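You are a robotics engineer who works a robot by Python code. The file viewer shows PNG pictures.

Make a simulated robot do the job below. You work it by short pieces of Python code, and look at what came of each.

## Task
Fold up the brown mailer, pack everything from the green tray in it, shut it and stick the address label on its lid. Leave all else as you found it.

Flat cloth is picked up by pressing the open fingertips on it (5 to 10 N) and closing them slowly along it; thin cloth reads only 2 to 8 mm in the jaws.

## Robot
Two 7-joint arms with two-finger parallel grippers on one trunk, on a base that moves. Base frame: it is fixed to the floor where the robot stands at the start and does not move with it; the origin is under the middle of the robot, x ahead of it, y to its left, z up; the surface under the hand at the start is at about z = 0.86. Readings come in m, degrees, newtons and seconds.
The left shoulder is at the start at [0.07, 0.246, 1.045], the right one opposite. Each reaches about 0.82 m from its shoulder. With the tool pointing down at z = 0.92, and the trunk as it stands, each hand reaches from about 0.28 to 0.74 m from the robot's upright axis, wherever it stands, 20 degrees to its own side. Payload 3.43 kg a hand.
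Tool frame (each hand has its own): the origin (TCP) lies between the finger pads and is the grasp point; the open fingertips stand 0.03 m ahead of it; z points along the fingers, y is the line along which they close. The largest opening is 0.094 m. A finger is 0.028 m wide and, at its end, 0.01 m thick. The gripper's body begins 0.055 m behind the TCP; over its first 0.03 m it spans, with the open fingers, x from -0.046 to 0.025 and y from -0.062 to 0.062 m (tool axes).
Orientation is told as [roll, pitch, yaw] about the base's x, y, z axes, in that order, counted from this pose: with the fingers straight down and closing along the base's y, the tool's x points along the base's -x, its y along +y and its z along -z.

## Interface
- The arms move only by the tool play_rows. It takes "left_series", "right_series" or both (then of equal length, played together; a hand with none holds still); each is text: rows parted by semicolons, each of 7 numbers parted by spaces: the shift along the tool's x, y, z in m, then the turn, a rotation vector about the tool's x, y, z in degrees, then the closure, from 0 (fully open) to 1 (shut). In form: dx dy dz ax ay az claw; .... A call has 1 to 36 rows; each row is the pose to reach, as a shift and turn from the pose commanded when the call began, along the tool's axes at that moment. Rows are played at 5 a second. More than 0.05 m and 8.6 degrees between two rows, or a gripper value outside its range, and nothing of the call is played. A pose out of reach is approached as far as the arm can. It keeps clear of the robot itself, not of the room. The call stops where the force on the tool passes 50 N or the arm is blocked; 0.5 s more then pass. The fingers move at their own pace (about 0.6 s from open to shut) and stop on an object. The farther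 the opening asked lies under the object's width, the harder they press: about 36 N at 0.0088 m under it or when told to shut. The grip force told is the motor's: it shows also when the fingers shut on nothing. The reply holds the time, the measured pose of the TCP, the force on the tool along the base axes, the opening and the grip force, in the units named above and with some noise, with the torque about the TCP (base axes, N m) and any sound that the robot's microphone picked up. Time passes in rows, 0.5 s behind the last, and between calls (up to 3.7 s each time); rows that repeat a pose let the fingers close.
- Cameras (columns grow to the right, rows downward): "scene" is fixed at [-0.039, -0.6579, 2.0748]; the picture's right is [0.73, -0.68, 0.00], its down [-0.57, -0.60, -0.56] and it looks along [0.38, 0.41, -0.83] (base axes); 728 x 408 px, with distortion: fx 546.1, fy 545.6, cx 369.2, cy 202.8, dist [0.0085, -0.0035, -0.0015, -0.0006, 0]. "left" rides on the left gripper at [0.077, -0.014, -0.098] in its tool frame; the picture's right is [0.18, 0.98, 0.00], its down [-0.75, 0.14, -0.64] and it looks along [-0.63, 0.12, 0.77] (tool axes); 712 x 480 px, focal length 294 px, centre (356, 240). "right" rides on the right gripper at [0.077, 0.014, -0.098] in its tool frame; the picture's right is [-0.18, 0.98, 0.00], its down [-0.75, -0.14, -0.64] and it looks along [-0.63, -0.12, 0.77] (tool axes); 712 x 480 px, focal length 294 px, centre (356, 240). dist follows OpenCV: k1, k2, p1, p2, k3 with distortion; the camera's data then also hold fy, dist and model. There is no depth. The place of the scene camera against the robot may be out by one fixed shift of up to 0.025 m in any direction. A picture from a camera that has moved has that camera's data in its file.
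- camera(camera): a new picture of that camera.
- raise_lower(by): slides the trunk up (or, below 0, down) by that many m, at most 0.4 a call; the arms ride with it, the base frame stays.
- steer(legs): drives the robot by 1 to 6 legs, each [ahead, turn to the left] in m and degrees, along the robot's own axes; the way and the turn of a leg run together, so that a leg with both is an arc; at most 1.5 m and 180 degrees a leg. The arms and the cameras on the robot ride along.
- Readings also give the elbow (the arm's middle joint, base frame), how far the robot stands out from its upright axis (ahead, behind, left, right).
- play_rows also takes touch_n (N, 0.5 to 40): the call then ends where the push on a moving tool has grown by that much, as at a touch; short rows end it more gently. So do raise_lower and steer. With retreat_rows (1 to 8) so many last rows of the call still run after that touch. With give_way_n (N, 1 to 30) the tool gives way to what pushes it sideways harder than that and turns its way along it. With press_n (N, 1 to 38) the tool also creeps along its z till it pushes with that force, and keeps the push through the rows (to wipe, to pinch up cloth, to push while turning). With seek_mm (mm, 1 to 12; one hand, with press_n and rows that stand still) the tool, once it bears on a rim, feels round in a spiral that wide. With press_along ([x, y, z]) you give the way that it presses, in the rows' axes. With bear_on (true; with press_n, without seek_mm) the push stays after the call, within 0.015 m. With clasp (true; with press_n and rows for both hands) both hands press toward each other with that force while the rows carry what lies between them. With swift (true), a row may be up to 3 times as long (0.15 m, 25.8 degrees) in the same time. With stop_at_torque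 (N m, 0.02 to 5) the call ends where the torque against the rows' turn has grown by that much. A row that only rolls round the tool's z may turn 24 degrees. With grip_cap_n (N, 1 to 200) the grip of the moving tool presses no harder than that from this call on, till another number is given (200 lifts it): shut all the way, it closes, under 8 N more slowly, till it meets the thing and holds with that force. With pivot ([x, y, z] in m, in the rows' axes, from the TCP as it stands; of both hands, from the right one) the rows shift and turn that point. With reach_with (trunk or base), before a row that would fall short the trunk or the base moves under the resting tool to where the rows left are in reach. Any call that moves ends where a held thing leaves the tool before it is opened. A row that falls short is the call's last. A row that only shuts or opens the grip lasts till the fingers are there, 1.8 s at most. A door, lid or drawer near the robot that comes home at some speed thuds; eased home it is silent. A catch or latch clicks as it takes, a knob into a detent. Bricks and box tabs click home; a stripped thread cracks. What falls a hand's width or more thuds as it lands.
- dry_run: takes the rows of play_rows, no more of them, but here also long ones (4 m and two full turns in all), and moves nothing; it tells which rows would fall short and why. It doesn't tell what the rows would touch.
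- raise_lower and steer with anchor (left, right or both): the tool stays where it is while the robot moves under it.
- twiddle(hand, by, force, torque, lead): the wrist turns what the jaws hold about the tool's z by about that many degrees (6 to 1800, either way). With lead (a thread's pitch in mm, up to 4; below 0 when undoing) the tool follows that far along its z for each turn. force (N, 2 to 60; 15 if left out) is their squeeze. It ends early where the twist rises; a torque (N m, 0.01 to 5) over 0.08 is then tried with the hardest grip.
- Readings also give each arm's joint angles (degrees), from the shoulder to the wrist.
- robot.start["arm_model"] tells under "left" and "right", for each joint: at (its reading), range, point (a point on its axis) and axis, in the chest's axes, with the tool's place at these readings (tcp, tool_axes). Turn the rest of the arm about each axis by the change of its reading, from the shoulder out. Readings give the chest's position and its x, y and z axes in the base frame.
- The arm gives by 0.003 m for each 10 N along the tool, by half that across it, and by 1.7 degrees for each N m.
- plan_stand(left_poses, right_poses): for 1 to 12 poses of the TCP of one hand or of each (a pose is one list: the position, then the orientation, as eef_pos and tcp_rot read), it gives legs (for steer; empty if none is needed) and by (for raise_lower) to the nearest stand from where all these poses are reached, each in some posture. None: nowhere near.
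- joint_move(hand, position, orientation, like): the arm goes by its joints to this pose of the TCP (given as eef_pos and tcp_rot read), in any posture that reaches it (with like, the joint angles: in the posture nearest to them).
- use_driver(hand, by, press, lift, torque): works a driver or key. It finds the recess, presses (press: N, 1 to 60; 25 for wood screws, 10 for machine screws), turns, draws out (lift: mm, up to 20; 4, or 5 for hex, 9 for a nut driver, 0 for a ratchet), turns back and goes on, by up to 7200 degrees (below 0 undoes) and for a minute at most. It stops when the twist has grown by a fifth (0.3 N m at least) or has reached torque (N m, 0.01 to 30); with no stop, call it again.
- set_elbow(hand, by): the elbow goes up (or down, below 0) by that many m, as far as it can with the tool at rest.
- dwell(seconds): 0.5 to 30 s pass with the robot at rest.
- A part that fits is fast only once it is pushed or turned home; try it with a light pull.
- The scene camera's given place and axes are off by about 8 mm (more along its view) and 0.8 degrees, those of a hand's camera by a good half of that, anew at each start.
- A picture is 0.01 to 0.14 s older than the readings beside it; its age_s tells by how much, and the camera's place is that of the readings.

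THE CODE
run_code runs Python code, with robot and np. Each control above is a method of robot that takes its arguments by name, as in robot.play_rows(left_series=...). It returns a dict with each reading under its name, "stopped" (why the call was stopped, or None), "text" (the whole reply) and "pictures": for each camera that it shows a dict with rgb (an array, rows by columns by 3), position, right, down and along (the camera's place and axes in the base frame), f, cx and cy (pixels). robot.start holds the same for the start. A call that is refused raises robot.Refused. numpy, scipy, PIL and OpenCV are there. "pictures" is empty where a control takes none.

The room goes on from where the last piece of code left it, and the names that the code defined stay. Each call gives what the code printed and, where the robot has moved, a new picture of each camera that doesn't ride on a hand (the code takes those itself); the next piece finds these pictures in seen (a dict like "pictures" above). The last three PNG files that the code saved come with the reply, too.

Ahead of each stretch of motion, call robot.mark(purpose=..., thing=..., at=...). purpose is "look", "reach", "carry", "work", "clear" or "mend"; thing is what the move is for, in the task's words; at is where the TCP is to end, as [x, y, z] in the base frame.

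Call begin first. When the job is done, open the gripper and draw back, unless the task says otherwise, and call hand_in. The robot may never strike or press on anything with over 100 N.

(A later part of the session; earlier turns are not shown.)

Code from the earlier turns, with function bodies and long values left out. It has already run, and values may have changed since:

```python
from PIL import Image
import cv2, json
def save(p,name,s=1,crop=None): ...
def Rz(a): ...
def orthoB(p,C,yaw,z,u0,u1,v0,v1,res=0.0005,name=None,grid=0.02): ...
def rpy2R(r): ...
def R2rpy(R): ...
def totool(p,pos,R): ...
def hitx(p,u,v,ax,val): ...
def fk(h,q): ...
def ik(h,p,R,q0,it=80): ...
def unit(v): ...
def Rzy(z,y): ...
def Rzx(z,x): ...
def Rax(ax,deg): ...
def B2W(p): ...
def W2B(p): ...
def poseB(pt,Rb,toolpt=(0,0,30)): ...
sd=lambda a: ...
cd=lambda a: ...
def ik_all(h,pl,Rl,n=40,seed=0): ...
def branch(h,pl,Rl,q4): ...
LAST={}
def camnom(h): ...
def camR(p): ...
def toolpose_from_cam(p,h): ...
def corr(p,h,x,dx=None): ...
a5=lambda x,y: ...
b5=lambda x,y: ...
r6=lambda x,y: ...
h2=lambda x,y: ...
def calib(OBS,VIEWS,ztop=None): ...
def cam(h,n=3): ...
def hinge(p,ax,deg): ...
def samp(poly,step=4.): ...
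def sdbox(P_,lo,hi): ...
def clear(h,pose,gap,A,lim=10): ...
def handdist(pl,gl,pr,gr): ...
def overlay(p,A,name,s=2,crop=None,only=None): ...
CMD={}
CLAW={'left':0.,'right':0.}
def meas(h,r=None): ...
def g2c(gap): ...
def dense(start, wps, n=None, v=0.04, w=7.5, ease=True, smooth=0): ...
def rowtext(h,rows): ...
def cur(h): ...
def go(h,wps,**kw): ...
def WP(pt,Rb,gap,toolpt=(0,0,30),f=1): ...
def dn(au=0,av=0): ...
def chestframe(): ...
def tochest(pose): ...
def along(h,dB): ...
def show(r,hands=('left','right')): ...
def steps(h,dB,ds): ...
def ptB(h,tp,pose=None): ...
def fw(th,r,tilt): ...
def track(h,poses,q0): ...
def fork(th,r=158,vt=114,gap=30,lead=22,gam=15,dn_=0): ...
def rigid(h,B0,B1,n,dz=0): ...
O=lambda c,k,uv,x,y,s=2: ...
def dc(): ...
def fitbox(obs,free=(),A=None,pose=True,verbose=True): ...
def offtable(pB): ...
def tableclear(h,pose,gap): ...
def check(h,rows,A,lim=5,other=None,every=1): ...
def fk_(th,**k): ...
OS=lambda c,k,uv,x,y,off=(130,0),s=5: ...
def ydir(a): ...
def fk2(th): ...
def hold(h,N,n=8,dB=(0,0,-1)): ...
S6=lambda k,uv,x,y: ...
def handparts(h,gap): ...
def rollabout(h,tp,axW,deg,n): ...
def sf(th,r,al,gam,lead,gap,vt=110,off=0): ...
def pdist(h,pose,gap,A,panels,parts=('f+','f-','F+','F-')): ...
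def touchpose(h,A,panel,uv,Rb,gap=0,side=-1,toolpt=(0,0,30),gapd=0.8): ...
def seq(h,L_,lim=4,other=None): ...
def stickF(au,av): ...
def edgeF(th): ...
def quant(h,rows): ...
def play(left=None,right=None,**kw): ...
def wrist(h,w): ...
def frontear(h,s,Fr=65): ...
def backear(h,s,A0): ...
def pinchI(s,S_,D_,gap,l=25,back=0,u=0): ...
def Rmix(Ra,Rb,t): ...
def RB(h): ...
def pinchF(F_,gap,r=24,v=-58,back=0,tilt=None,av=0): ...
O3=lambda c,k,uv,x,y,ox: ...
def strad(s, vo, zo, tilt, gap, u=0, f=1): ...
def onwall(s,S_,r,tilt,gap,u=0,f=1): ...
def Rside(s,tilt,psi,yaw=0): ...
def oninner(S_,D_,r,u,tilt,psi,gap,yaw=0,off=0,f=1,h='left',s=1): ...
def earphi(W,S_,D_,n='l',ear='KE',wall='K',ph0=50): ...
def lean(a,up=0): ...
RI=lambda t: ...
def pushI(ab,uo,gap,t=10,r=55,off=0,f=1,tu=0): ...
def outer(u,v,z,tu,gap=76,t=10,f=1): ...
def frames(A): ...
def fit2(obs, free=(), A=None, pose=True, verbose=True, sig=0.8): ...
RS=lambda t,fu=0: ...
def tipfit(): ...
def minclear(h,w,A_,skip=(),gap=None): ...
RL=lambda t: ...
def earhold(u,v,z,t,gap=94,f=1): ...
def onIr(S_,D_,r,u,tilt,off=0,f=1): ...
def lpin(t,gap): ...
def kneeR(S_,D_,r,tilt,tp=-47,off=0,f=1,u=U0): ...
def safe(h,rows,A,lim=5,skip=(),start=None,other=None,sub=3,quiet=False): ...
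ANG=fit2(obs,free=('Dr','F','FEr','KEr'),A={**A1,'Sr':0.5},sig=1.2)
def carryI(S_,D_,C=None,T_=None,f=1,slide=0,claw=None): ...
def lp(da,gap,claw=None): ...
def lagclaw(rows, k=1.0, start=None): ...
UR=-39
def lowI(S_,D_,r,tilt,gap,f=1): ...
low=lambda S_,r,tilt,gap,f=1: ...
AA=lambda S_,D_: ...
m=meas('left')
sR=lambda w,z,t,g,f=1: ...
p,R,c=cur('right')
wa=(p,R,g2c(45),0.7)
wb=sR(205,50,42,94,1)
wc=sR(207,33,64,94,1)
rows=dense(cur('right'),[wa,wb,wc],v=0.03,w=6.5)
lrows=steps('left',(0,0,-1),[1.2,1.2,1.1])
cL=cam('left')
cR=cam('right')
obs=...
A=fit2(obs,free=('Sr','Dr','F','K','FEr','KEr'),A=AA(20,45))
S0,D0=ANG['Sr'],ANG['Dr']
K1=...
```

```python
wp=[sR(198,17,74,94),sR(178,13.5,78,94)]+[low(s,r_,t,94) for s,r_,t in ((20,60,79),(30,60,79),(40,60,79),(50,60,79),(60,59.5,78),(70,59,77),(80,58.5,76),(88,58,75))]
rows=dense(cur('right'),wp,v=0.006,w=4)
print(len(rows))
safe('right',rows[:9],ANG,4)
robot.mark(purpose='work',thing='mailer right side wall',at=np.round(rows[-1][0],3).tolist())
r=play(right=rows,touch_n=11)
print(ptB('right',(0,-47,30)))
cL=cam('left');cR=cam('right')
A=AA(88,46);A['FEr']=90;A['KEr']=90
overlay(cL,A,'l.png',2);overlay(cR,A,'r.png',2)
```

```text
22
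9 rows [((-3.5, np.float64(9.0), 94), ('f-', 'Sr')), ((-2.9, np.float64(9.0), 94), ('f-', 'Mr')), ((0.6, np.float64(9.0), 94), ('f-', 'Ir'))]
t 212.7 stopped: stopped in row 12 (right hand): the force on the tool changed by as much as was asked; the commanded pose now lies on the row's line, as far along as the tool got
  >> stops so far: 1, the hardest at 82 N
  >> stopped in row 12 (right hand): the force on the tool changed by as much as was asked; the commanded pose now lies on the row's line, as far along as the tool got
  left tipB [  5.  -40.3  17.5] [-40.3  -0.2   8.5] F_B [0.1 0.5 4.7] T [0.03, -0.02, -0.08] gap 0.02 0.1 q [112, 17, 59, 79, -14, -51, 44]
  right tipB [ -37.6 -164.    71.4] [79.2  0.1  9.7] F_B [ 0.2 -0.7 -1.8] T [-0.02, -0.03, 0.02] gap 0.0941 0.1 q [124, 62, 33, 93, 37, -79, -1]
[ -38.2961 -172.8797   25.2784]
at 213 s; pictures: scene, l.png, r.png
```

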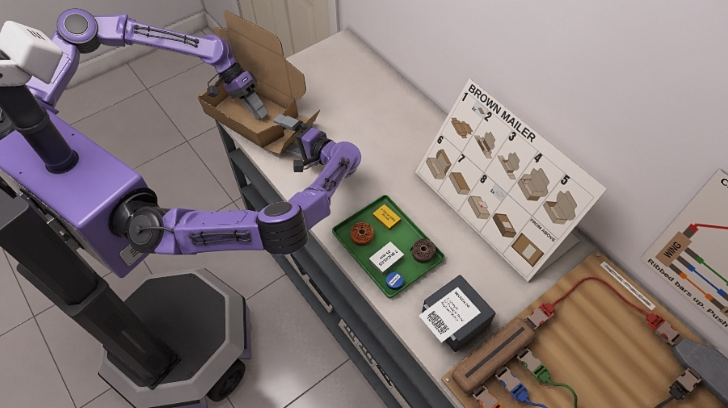

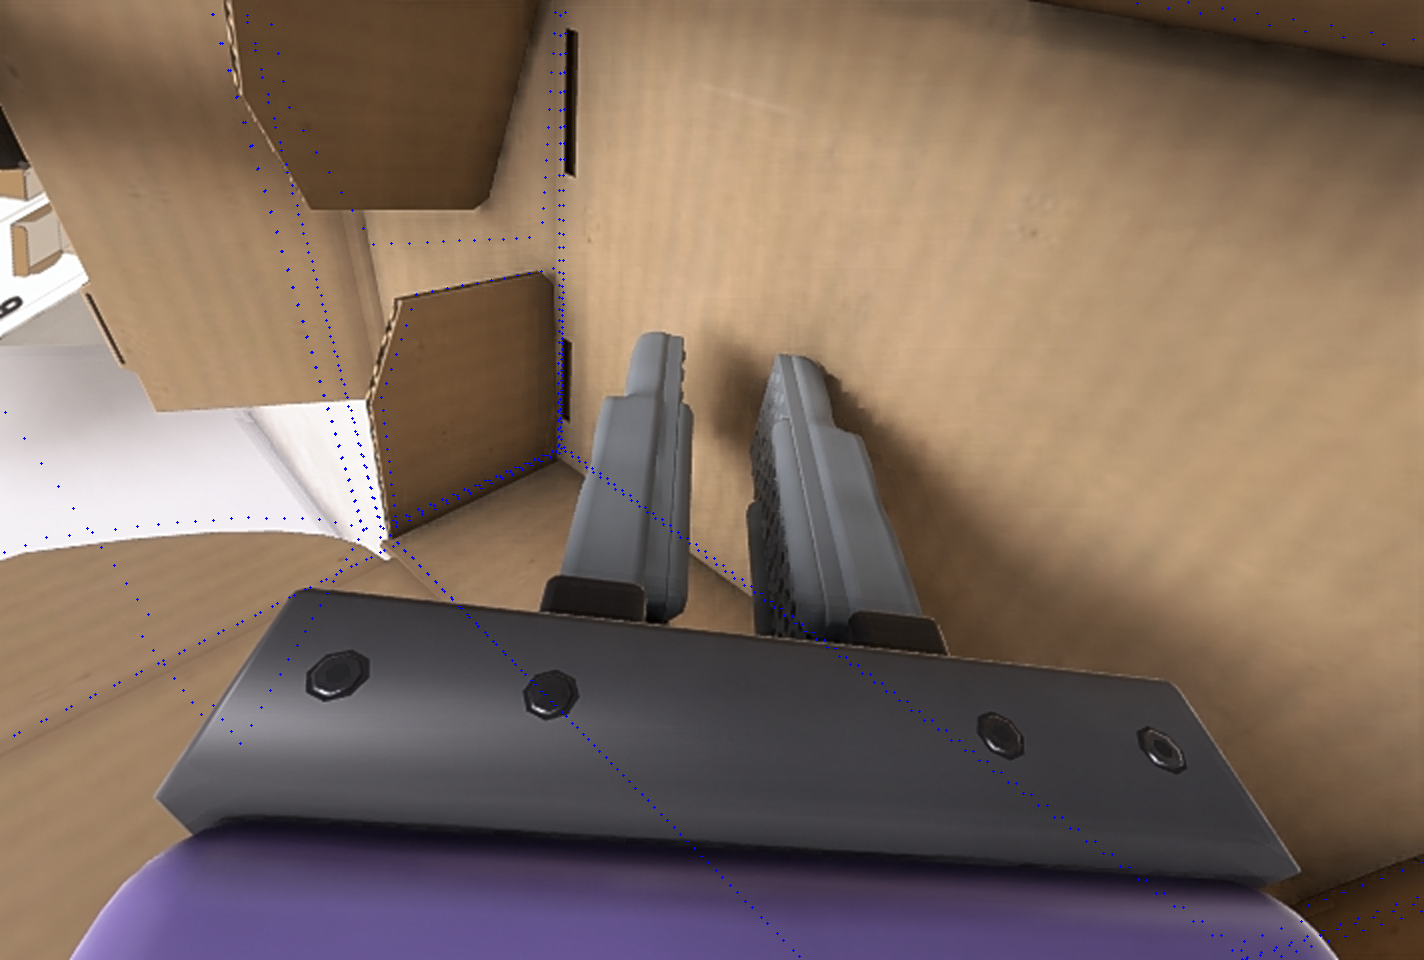

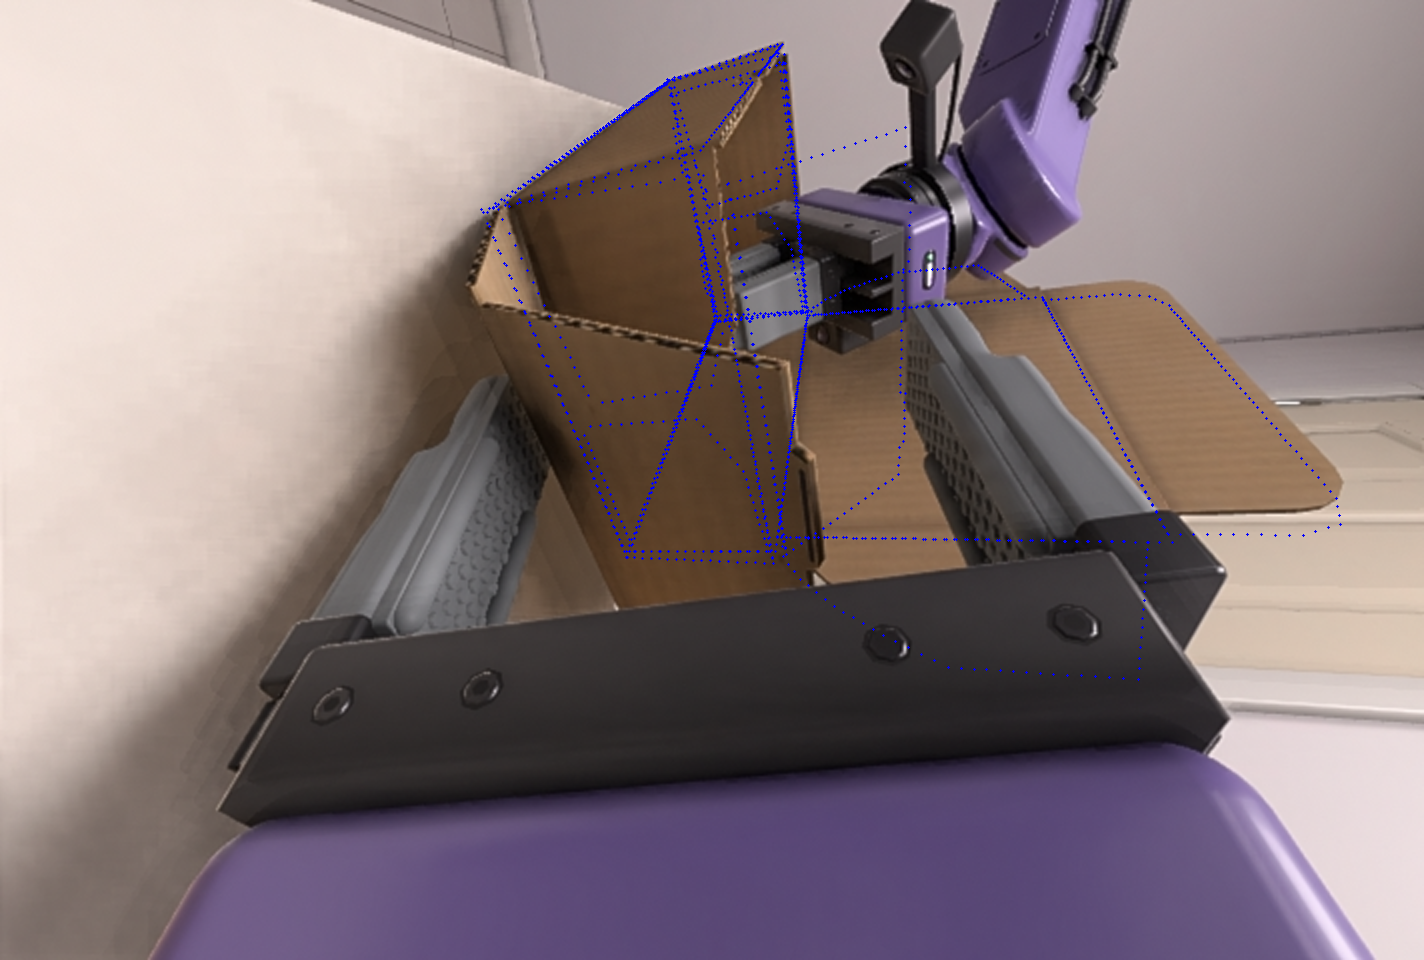

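```python
def padon(S_,D_,t,e,g,off=0,f=1):
    # lower pad laid on the knee, its tip e mm past the first crease
    T=frames(AA(S_,D_));P=lambda k,v:(lambda q:np.array([-q[1],q[2]]))(T[k]@np.array([0,-v,-1.6,1]))
    c1=P('Sr',187.8);c2=P('Ir',194.3);b=np.array([sd(t),cd(t)]);n=np.array([cd(t),-sd(t)])
    if t>=90-S_: tip=P('Sr',187.8-e)
    else:
        h=max(c1@n,c2@n,P('Mr',191)@n,P('Ir',194.3+16-e)@n+2);tip=b*(c1@b-e)+n*h
    tip=tip+n*off
    return sR(tip[0],tip[1],t,g,f)
def up(w): 
    g=94*(1-w[2]);return np.round(ptB('right',(0,-g/2,30),w)[1:],1),np.round(ptB('right',(0,g/2+10,30),w)[1:],1)
AE=lambda S_,D_,E:{**AA(S_,D_),'FEr':E,'KEr':89}
KA=[(sR(182,17,76,94),ANG),(sR(202,17,60,94),ANG),(sR(217,18,42,80),ANG),(sR(218,19,27,72),ANG)]
KB=[(padon(20,46,27,4,72),AE(20,46,105)),(padon(30,46,19,4,68),AE(30,46,112)),(padon(40,46,13,4,64),AE(40,46,120)),(padon(50,46,10,4,62),AE(50,46,125)),
    (padon(55,46,30,4,70),AE(55,46,85)),(padon(65,46,50,6,88),AE(65,46,87)),(padon(77,46,62,9,94),AE(77,46,89)),(padon(88,46,66,11,94),AE(88,46,90))]
for w,a in KA+KB: print(up(w))
seq('right',KA+KB,8)
print(track('right',[k[0] for k in KA+KB],LAST['right_joint angles']))
```

```text
(array([-182.,   17.]), array([-156.8,  117.9]))
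(array([-202.,   17.]), array([-150. ,  107.1]))
(array([-217.,   18.]), array([-150.1,   78.2]))
(array([-218.,   19.]), array([-144.9,   56.2]))
(array([-185.5,   16.8]), array([-112.4,   54. ]))
(array([-180.6,   28.2]), array([-106.9,   53.6]))
(array([-173.1,   38.6]), array([-101. ,   55.3]))
(array([-163.9,   47.5]), array([-93.,  60.]))
(array([-157. ,   51.8]), array([-87.8,  91.8]))
(array([-146.1,   56. ]), array([-83.2, 131. ]))
(array([-133.1,   57.5]), array([-84.3, 149.3]))
(array([-121.6,   57.1]), array([-79.3, 152.1]))
0 [ -39 -171   63] [(4.9, 'f-', 'Sr'), (5.2, 'f-', 'Mr')]  
1 [ -39 -178   58] []  
2 [ -39 -187   45] []  
3 [ -39 -186   35] []  
4 [ -39 -153   33] [(1.3, 'F-', 'Ir'), (2.2, 'f-', 'Ir'), (2.2, 'f-', 'Mr'), (4.4, 'f-', 'Sr')]  
5 [ -39 -148   39] [(1.7, 'F-', 'Ir'), (1.8, 'f-', 'Ir'), (1.8, 'f-', 'Mr'), (3.2, 'f+', 'FEr')]  
6 [ -39 -142   46] [(0.9, 'f-', 'Ir'), (0.9, 'f-', 'Mr'), (1.8, 'f+', 'FEr'), (2.3, 'F-', 'Ir')]  
7 [ -39 -133   53] [(-0.2, 'f+', 'FEr'), (0.8, 'f-', 'Ir'), (0.8, 'f-', 'Mr'), (1.6, 'f-', 'Sr')]  
8 [ -39 -127   69] [(0.8, 'f-', 'Mr'), (0.8, 'f-', 'Sr'), (2.8, 'f-', 'Ir')]  
9 [ -39 -118   90] [(1.6, 'f-', 'Sr'), (3.3, 'f-', 'Mr')]  
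10 [ -39 -111   99] [(1.3, 'f-', 'Sr'), (7.3, 'f-', 'Mr')]  
11 [ -39 -103  100] [(1.2, 'f-', 'Sr'), (5.6, 'f-', 'FEr')]  
[([126, 61, 32, 93, 34, -78, 0], np.float64(0.0)), ([137, 57, 25, 96, 20, -72, 8], np.float64(0.0)), ([145, 48, 18, 99, 9, -68, 16], np.float64(0.0)), ([149, 37, 16, 101, 2, -64, 23], np.float64(0.2)), ([147, 33, 18, 102, 3, -60, 24], np.float64(0.0)), ([150, 26, 18, 102, 1, -61, 30], np.float64(0.0)), ([151, 20, 18, 101, 1, -63, 34], np.float64(0.0)), ([151, 16, 19, 100, 2, -65, 37], np.float64(0.0)), ([149, 33, 22, 101, 7, -63, 27], np.float64(0.0)), ([144, 47, 27, 101, 15, -64, 18], np.float64(0.0)), ([137, 53, 31, 100, 21, -65, 12], np.float64(0.1)), ([134, 54, 34, 101, 24, -64, 9], np.float64(0.0))]
at 213 s; pictures: none, as the robot has not moved
```

```python
m=meas('left');CMD['left']=(m[0]-np.array([0,0,0.002]),m[1])
rows=dense(cur('right'),[(*KA[0][0][:3],0.5)]+[k[0] for k in KA[1:]],v=0.02,w=6.5)
rows=lagclaw(rows,1,start=CLAW['right'])
safe('right',rows[2:],ANG,6,start=rows[1])
lrows=steps('left',(0,0,-1),[0.5,1.5,2,2,1.5,1])
robot.mark(purpose='mend',thing='mailer right front ear',at=np.round(rows[-1][0],3).tolist())
r=play(left=lrows,right=rows)
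cL=cam('left');cR=cam('right')
overlay(cL,ANG,'l.png',2);overlay(cR,ANG,'r.png',2)
```

```text
10 rows [((5.8, np.float64(0.3), 94), ('f-', 'Mr')), ((5.8, np.float64(0.3), 94), ('f-', 'Sr'))]
t 215.2 stopped: None
  >> stops so far: 1, the hardest at 82 N
  left tipB [  5.5 -41.   14. ] [-40.6  -0.4   8.5] F_B [-1.   1.6 15.2] T [0.02, 0.08, 0.03] gap 0.0196 0.0 q [111, 17, 59, 79, -14, -51, 44]
  right tipB [ -41.4 -185.8   35.7] [27.9 -0.2  9.7] F_B [-0.  -0.2 -0.4] T [0.01, 0.0, -0.01] gap 0.0724 0.0 q [149, 37, 15, 101, 4, -64, 21]
  err left [ 0.4 -0.2  7.6] [-0.29 -0.22  0.03]
  err right [-2.2  0.8  0.3] [ 0.86 -0.02  0.  ]
at 215 s; pictures: scene, l.png, r.png
```

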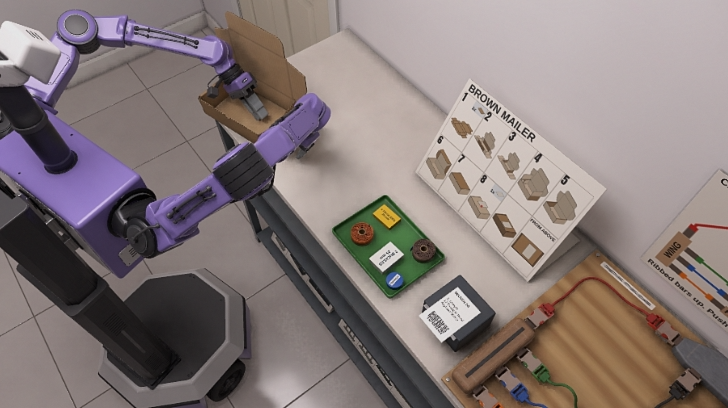

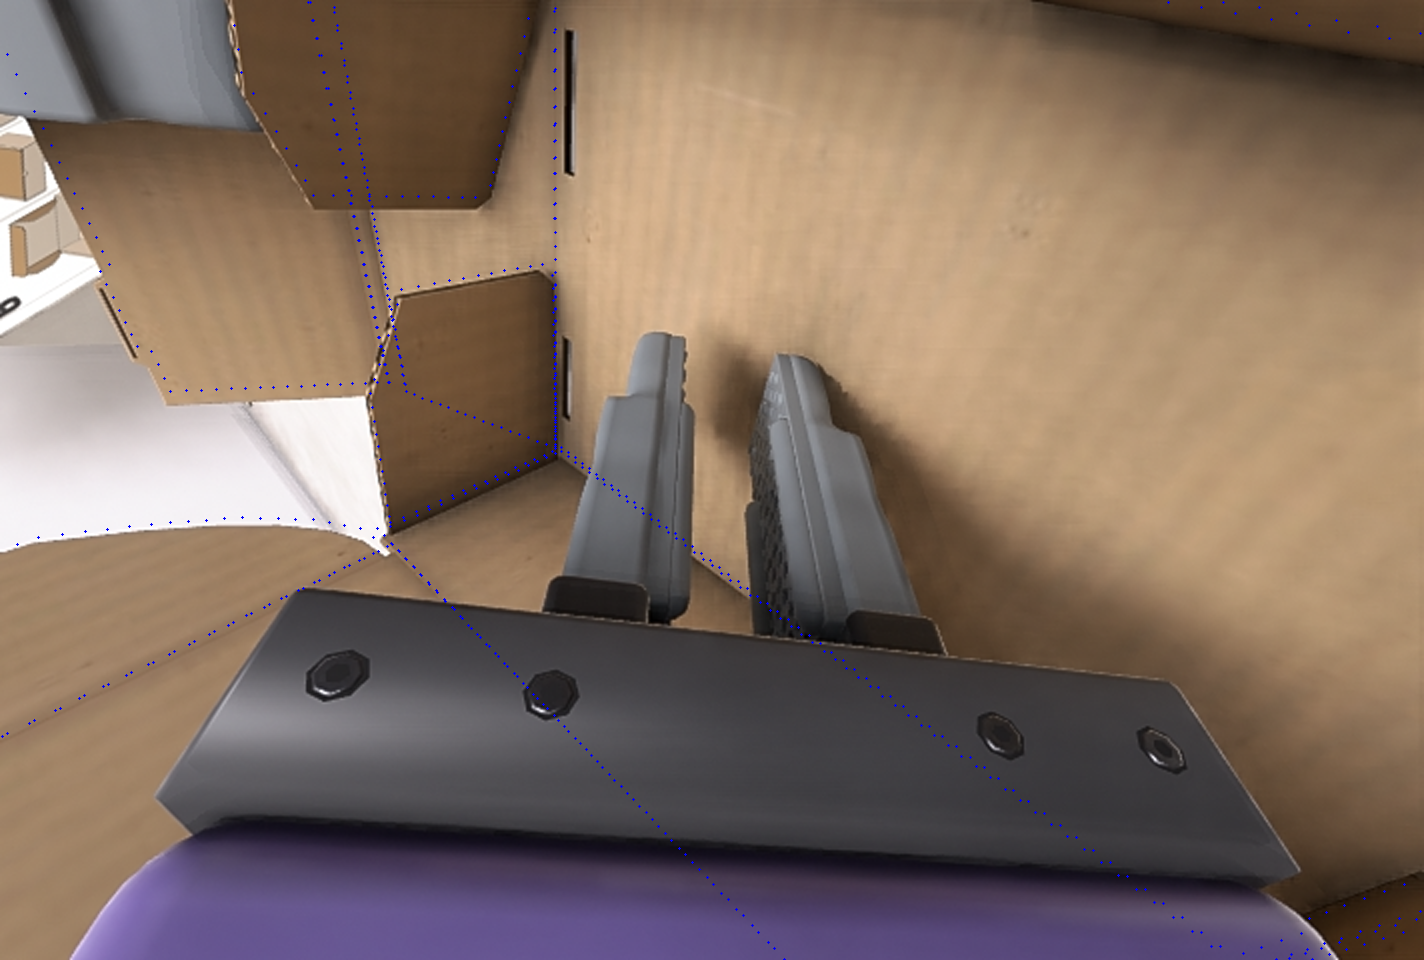

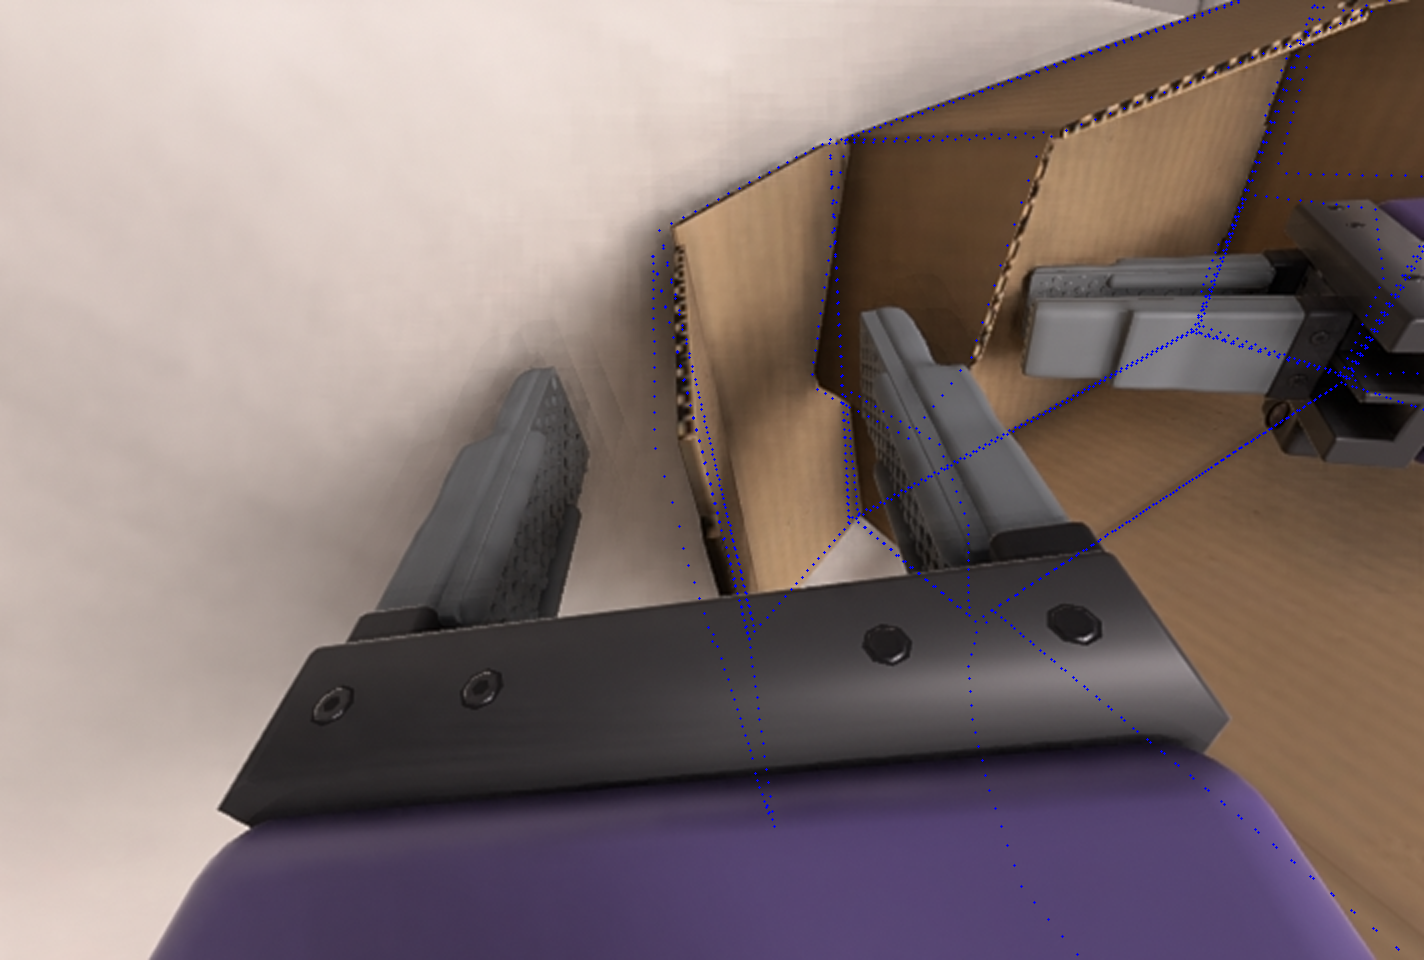

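```python
obs=[O(cR,'Sr',(-77.5,-187.8),673,227),O(cR,'Ir',(-70.6,-261.4),684,437),O(cR,'F',(-145.3,-116),1056,134),O(cR,'B',(-76.7,-118.8),830,142),
     O(cR,'FEr',(-140,-162),975,362),
     O(cL,'Ir',(70.6,-261.4),167,405),O(cL,'B',(-57,-109.5),574,31),O(cL,'B',(-25,-109.5),574,175),O(cL,'B',(25,-109.5),570,338),O(cL,'B',(57,-109.5),570,418),O(cL,'K',(146.5,-116),385,534),O(cL,'KEr',(127,-188),398,298),O(cL,'FEr',(-127,-188),313,208)]
A=fit2(obs,free=('Sr','Dr','F','K','FEr','KEr'),A=ANG)
ANG.update({k:A[k] for k in ('Sr','Dr','F','K','FEr','KEr')})
overlay(cR,A,'r.png',2)
print(up(cur('right')))
```

```text
d [ 1.8  0.4 -0.2] box {'C': array([0.4797, 0.3755, 0.8612]), 'yaw': 9.384913941456713} {'Sr': 21.0, 'Dr': 46.6, 'F': 84.4, 'K': 90.9, 'FEr': 71.6, 'KEr': 86.7} res [2.4 1.3 0.4 1.6 3.6 2.1 1.4 0.2 1.4 1.5 4.4 0.1 0.9]
(array([-217.8,   19. ]), array([-144.9,   56.5]))
at 215 s; pictures: r.png
```

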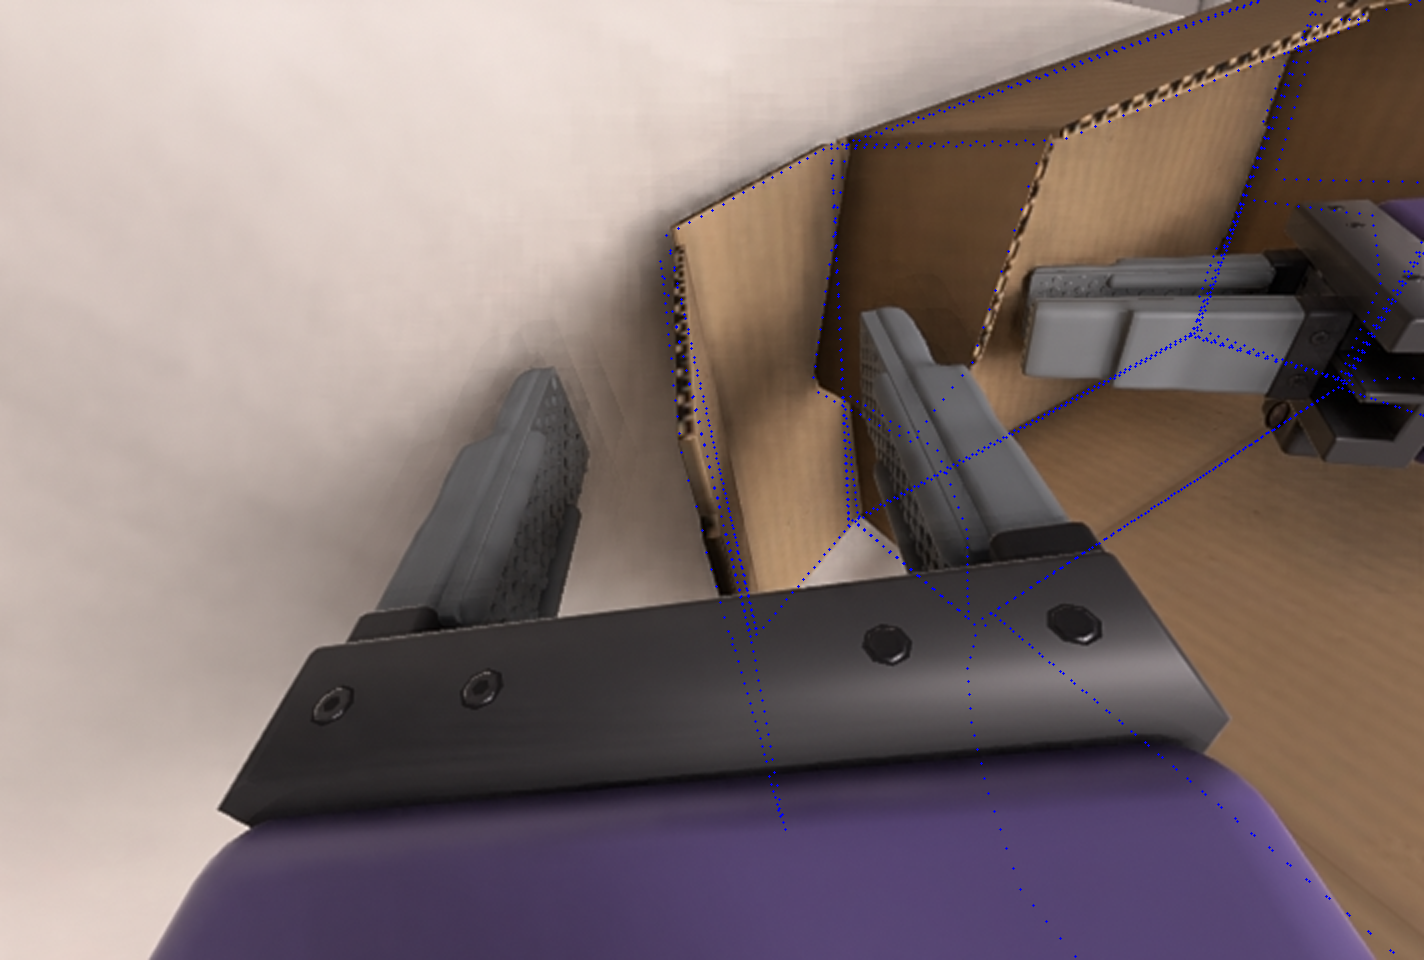

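```python
wp=[padon(21,46,27,4,72,off=8),padon(21,46,27,4,72,f=0.8)]+[padon(s,46,t,4,72,f=0.7) for s,t in ((30,18),(40,11),(52,7))]
rows=dense(cur('right'),wp,v=0.006,w=4)
rows=[(p,R,CLAW['right']) for p,R,c in rows]
print(len(rows),up(rows[-1]),handdist(cur('left')[:2],20,rows[-1][:2],72))
robot.mark(purpose='work',thing='mailer right side wall',at=np.round(rows[-1][0],3).tolist())
r=play(right=rows,touch_n=14)
print(up(cur('right')))
cL=cam('left');cR=cam('right')
A=AE(52,46,135)
overlay(cL,A,'l.png',2);overlay(cR,A,'r.png',2)
```

```text
19 (array([-162.4,   49. ]), array([-81.,  59.])) (45.7, 'F-', 'f+')
t 219.8 stopped: None
  >> stops so far: 1, the hardest at 82 N
  left tipB [  3.8 -41.2  14. ] [-40.5  -0.4   8.5] F_B [-0.6  2.  14.6] T [0.02, 0.04, -0.03] gap 0.0196 0.0 q [111, 17, 59, 79, -14, -51, 44]
  right tipB [ -39.5 -127.4   55.9] [7.3 0.  9.6] F_B [-0.2 -2.3  1.7] T [-0.15, 0.0, -0.05] gap 0.0722 1.3 q [152, 12, 18, 99, 4, -66, 37]
  err right [-0.2 -0.4  1.8] [0.22 0.07 0.21]
(array([-162.4,   49. ]), array([-81.,  59.]))
at 220 s; pictures: scene, l.png, r.png
```

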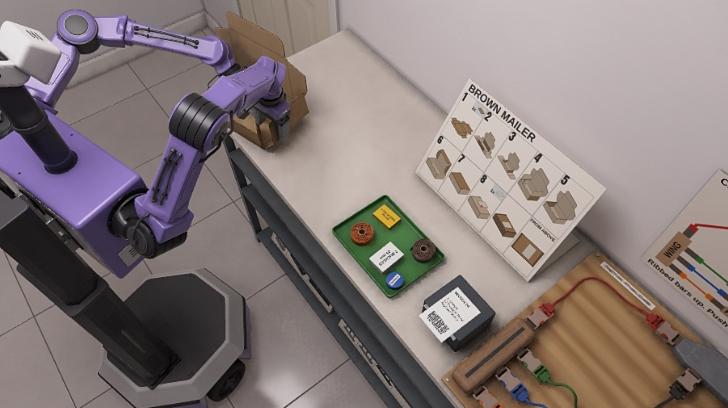

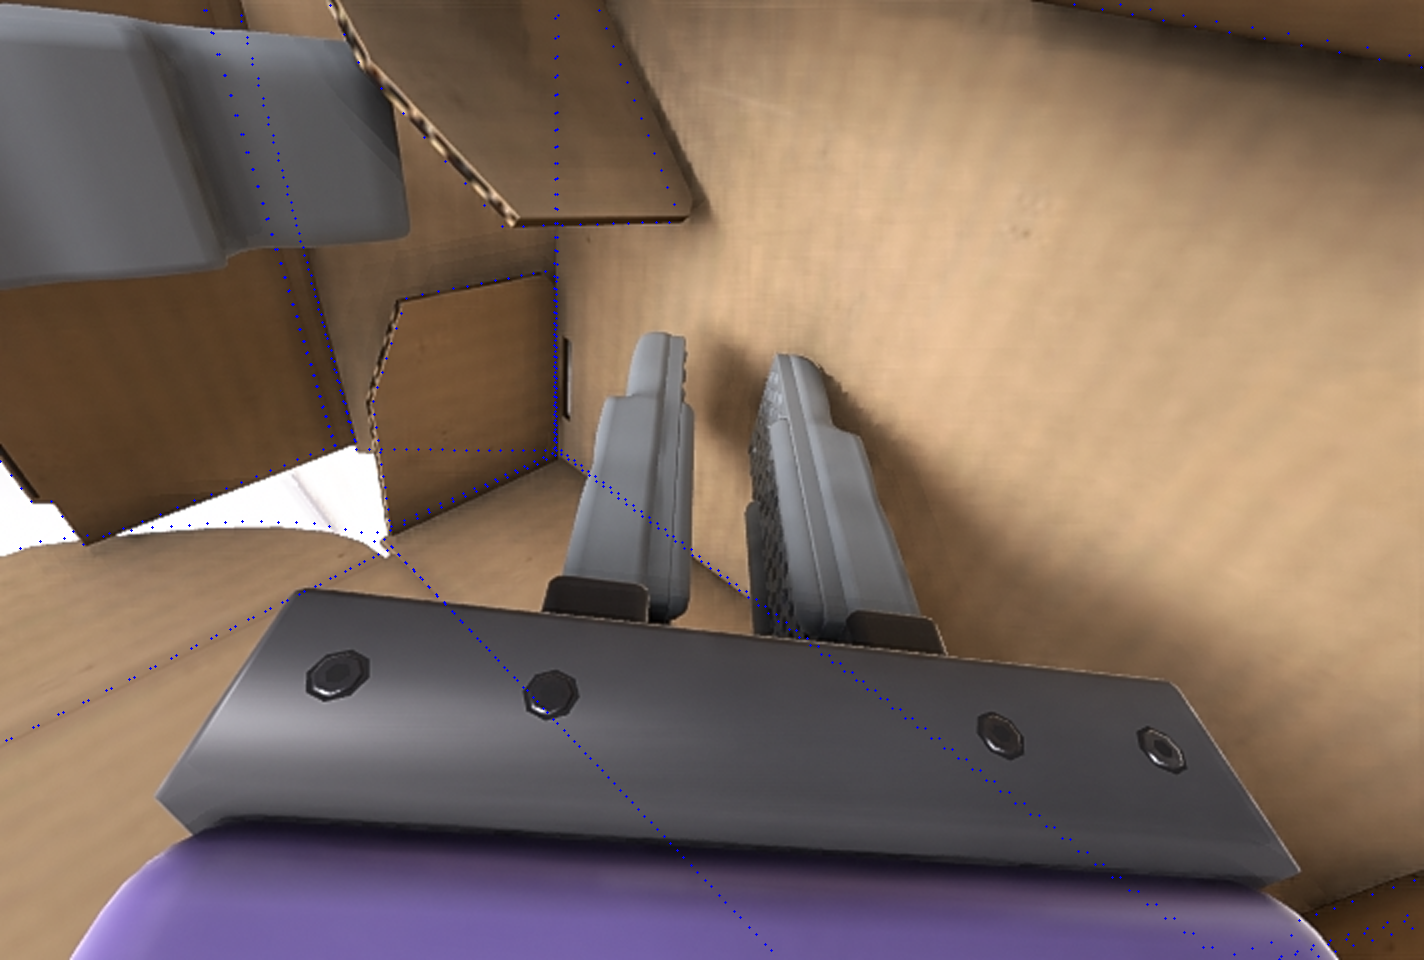

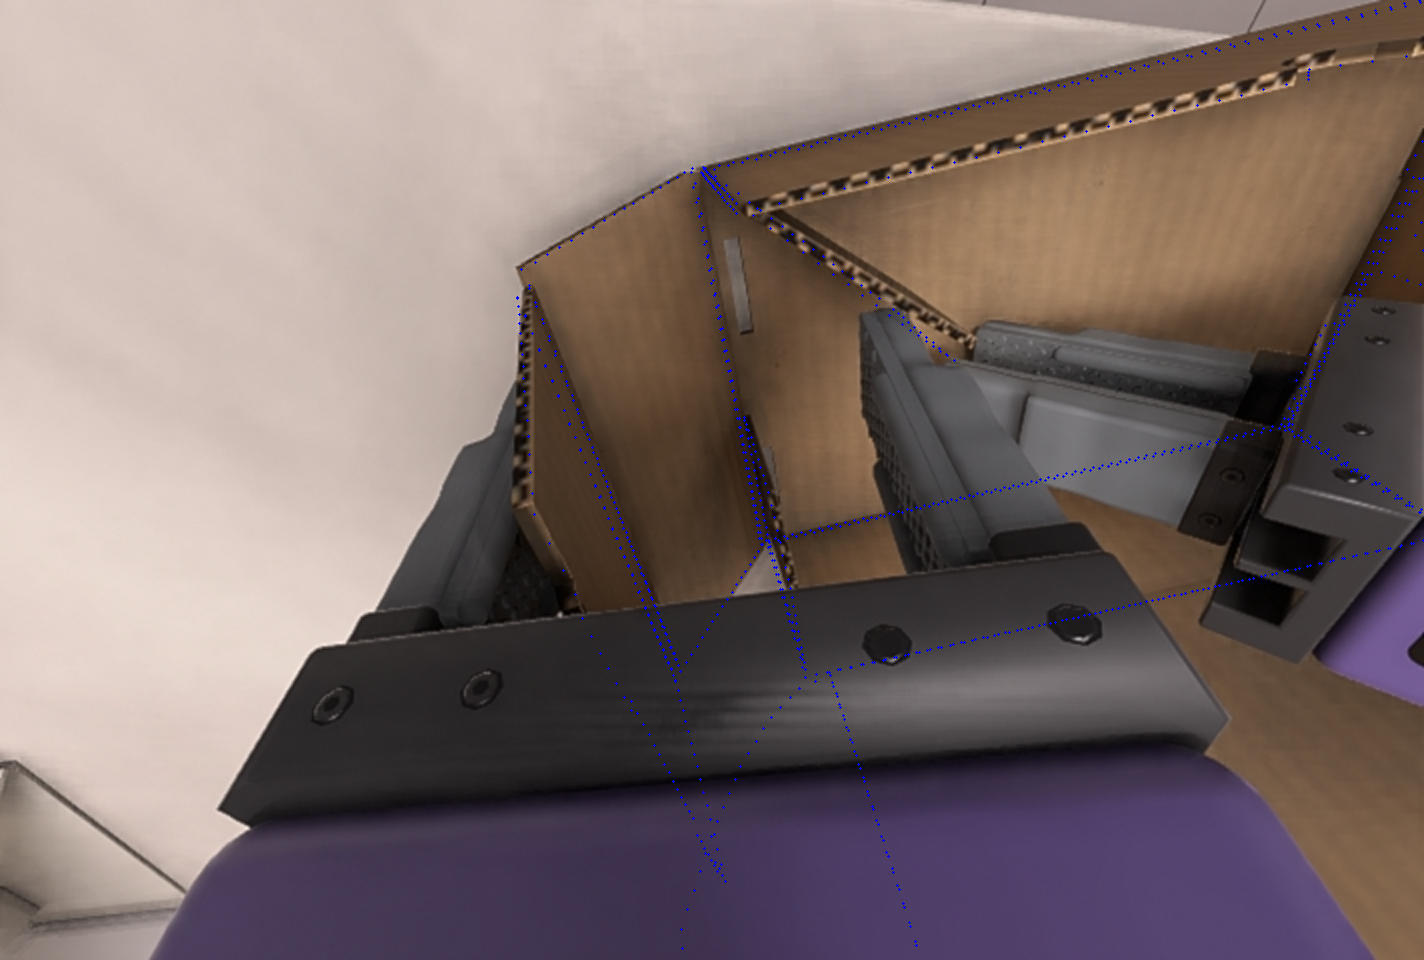

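```python
ANG.update({'Sr':52,'Dr':46,'F':87,'FEr':135})
KC=[(padon(57,46,20,4,76),AE(57,46,85)),(padon(62,46,32,5,86),AE(62,46,86)),(padon(68,46,43,7,94),AE(68,46,87)),(padon(78,46,55,10,94),AE(78,46,89)),(padon(87,46,62,13,94),AE(87,46,90))]
seq('right',KC,8)
print([minclear('left',cur('left'),AE(90,d,90)) for d in (60,90,110,130,150)])
rows=dense(cur('right'),[k[0] for k in KC],v=0.008,w=5)
rows=lagclaw(rows,1,start=CLAW['right']);print(len(rows))
robot.mark(purpose='work',thing='mailer right side wall',at=np.round(rows[-1][0],3).tolist())
r=play(right=rows,touch_n=16)
print(up(cur('right')))
cL=cam('left');cR=cam('right')
A=AE(87,46,90)
overlay(cL,A,'l.png',2);overlay(cR,A,'r.png',2)
```

```text
0 [ -39 -120   66] [(0.8, 'f-', 'Mr'), (0.8, 'f-', 'Sr'), (1.9, 'f-', 'Ir')]  
1 [ -39 -113   78] [(0.9, 'f-', 'Sr'), (1.1, 'f-', 'Mr'), (4.1, 'f-', 'Ir')]  
2 [ -39 -108   88] [(1.3, 'f-', 'Sr'), (3.3, 'f-', 'Mr'), (7.8, 'f-', 'Ir')]  
3 [ -39 -105   95] [(1.9, 'f-', 'Sr'), (7.4, 'f-', 'Mr')]  
4 [ -39 -100   97] [(1.3, 'f-', 'Sr'), (6.5, 'f-', 'FEr')]  
[(-4.9, 'f+', 'table'), (-4.9, 'f+', 'table'), (-4.9, 'f+', 'table'), (-4.9, 'f+', 'table'), (-4.9, 'f+', 'table')]
14
t 222.9 stopped: None
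  >> stops so far: 1, the hardest at 82 N
  left tipB [  3.8 -41.2  14. ] [-40.5  -0.4   8.5] F_B [-1.2  0.6 14.4] T [0.01, 0.01, 0.0] gap 0.0196 0.0 q [111, 17, 59, 79, -14, -51, 44]
  right tipB [ -40.4 -101.5   99.2] [62.3 -0.2  9.7] F_B [ 0.1 -1.5  1.5] T [-0.16, 0.0, 0.01] gap 0.0939 0.1 q [137, 52, 32, 100, 22, -64, 10]
  err right [-1.  -0.6  1.4] [0.33 0.05 0.31]
(array([-122.5,   55.1]), array([-73.7, 146.9]))
at 223 s; pictures: scene, l.png, r.png
```

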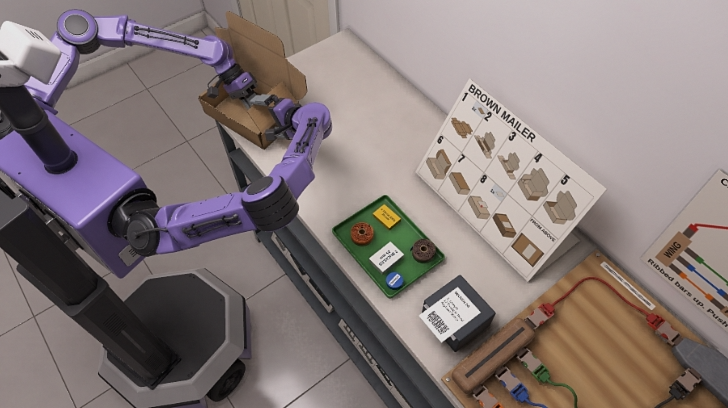

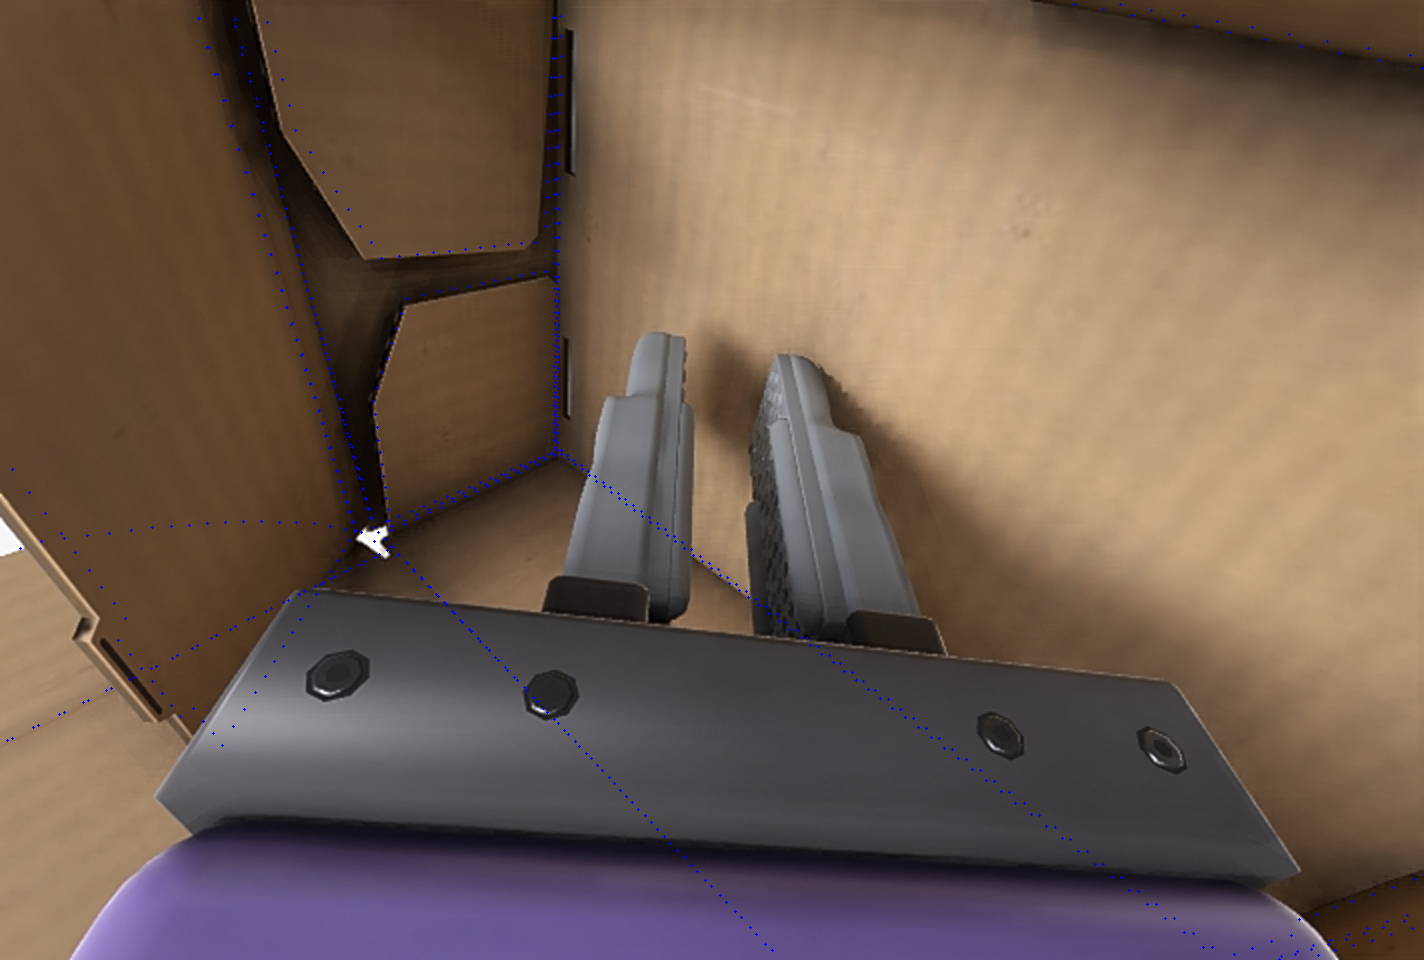

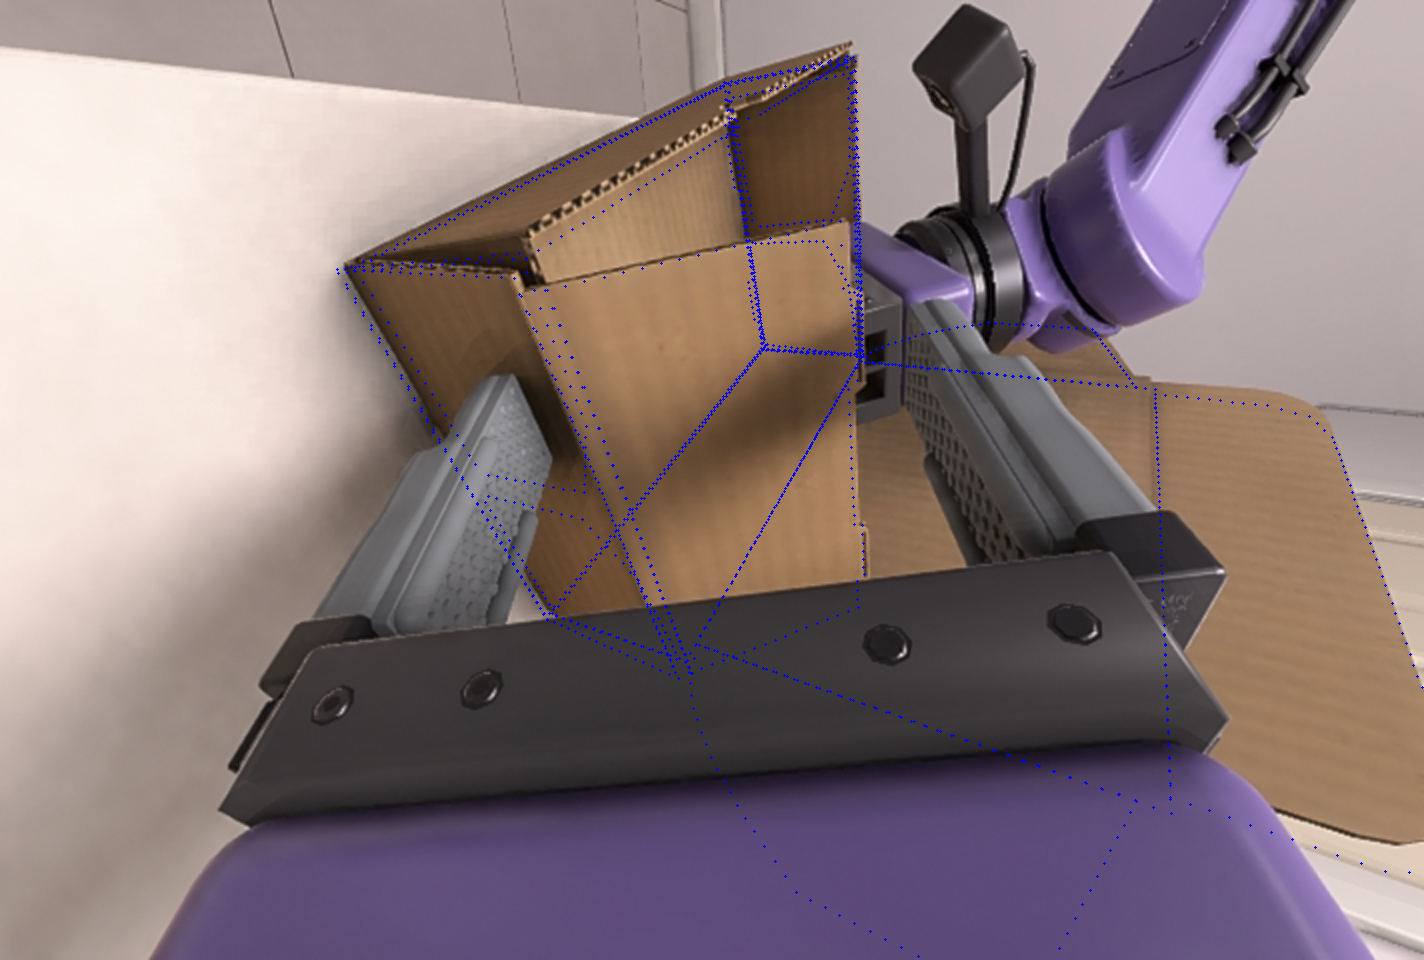

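```python
ANG.update({'Sr':87,'Dr':45,'F':85,'FEr':90,'KEr':90})
def sweep(S_,D_,rho,ro,off=0,f=1):
    T=frames(AA(S_,D_));P=lambda k,v,o=0:(lambda q:np.array([-q[1],q[2]]))(T[k]@np.array([0,-v,-1.6-o,1]))
    a=P('Sr',118.8+ro);b=P('Ir',194.3+rho,off);d=b-a
    t=np.degrees(np.arctan2(d[1],-d[0]));g=np.linalg.norm(d)
    return sR(a[0],a[1],t,g,f),AA(S_,D_),round(t,1),round(g,1)
KD=[sweep(87.5,45,42,56,off=5),sweep(88,55,38,55),sweep(88,75,34,54),sweep(88,95,30,53),sweep(88,115,27,52),sweep(88,135,24,51),sweep(88,155,22,50)]
print([k[2:] for k in KD])
seq('right',[k[:2] for k in KD],6)
for d in (60,90,110,130,150): print([c for c in clear('left',cur('left')[:2],20,AE(90,d,90),25) if c[2]=='Ir'])
print(track('right',[k[0] for k in KD],LAST['right_joint angles']))
```

```text
[(np.float64(63.8), np.float64(60.2)), (np.float64(52.8), np.float64(54.5)), (np.float64(40.5), np.float64(47.8)), (np.float64(29.6), np.float64(40.1)), (np.float64(19.5), np.float64(32.6)), (np.float64(11.5), np.float64(24.7)), (np.float64(4.7), np.float64(17.2))]
0 [ -39 -109   82] [(1.3, 'f-', 'Sr'), (5.8, 'f+', 'Ir')]  
1 [ -39 -105   76] [(0.8, 'f+', 'Ir'), (1.9, 'f-', 'Sr'), (5.5, 'f-', 'FEr')]  
2 [ -39 -103   69] [(0.8, 'f+', 'Ir'), (1.3, 'f-', 'Sr'), (5.5, 'f-', 'FEr')]  
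3 [ -39 -104   62] [(0.8, 'f+', 'Ir'), (0.8, 'f-', 'Sr'), (5.4, 'f-', 'FEr')]  
4 [ -39 -106   57] [(1.1, 'f-', 'Sr'), (1.4, 'f+', 'Ir'), (5.5, 'f-', 'FEr'), (5.9, 'f-', 'Mr')]  
5 [ -39 -109   53] [(1.1, 'f-', 'Sr'), (1.9, 'f+', 'Ir'), (3.8, 'f-', 'Mr'), (5.4, 'f-', 'FEr')]  
6 [ -39 -113   50] [(0.8, 'f+', 'Ir'), (0.9, 'f-', 'Sr'), (1.7, 'f-', 'Mr'), (5.3, 'f-', 'FEr')]  
[(22.4, 'body', 'Ir')]
[(22.9, 'F-', 'Ir')]
[(11.0, 'F-', 'Ir'), (15.2, 'f-', 'Ir')]
[(9.9, 'f-', 'Ir')]
[(24.7, 'f-', 'Ir')]
[([134, 53, 32, 100, 23, -64, 7], np.float64(0.0)), ([140, 47, 28, 101, 16, -61, 14], np.float64(0.1)), ([145, 38, 25, 101, 11, -60, 21], np.float64(0.1)), ([148, 29, 23, 101, 8, -60, 27], np.float64(0.0)), ([149, 21, 21, 100, 6, -62, 32], np.float64(0.0)), ([150, 14, 20, 99, 4, -63, 37], np.float64(0.0)), ([151, 9, 20, 98, 3, -65, 40], np.float64(0.0))]
at 223 s; pictures: none, as the robot has not moved
```

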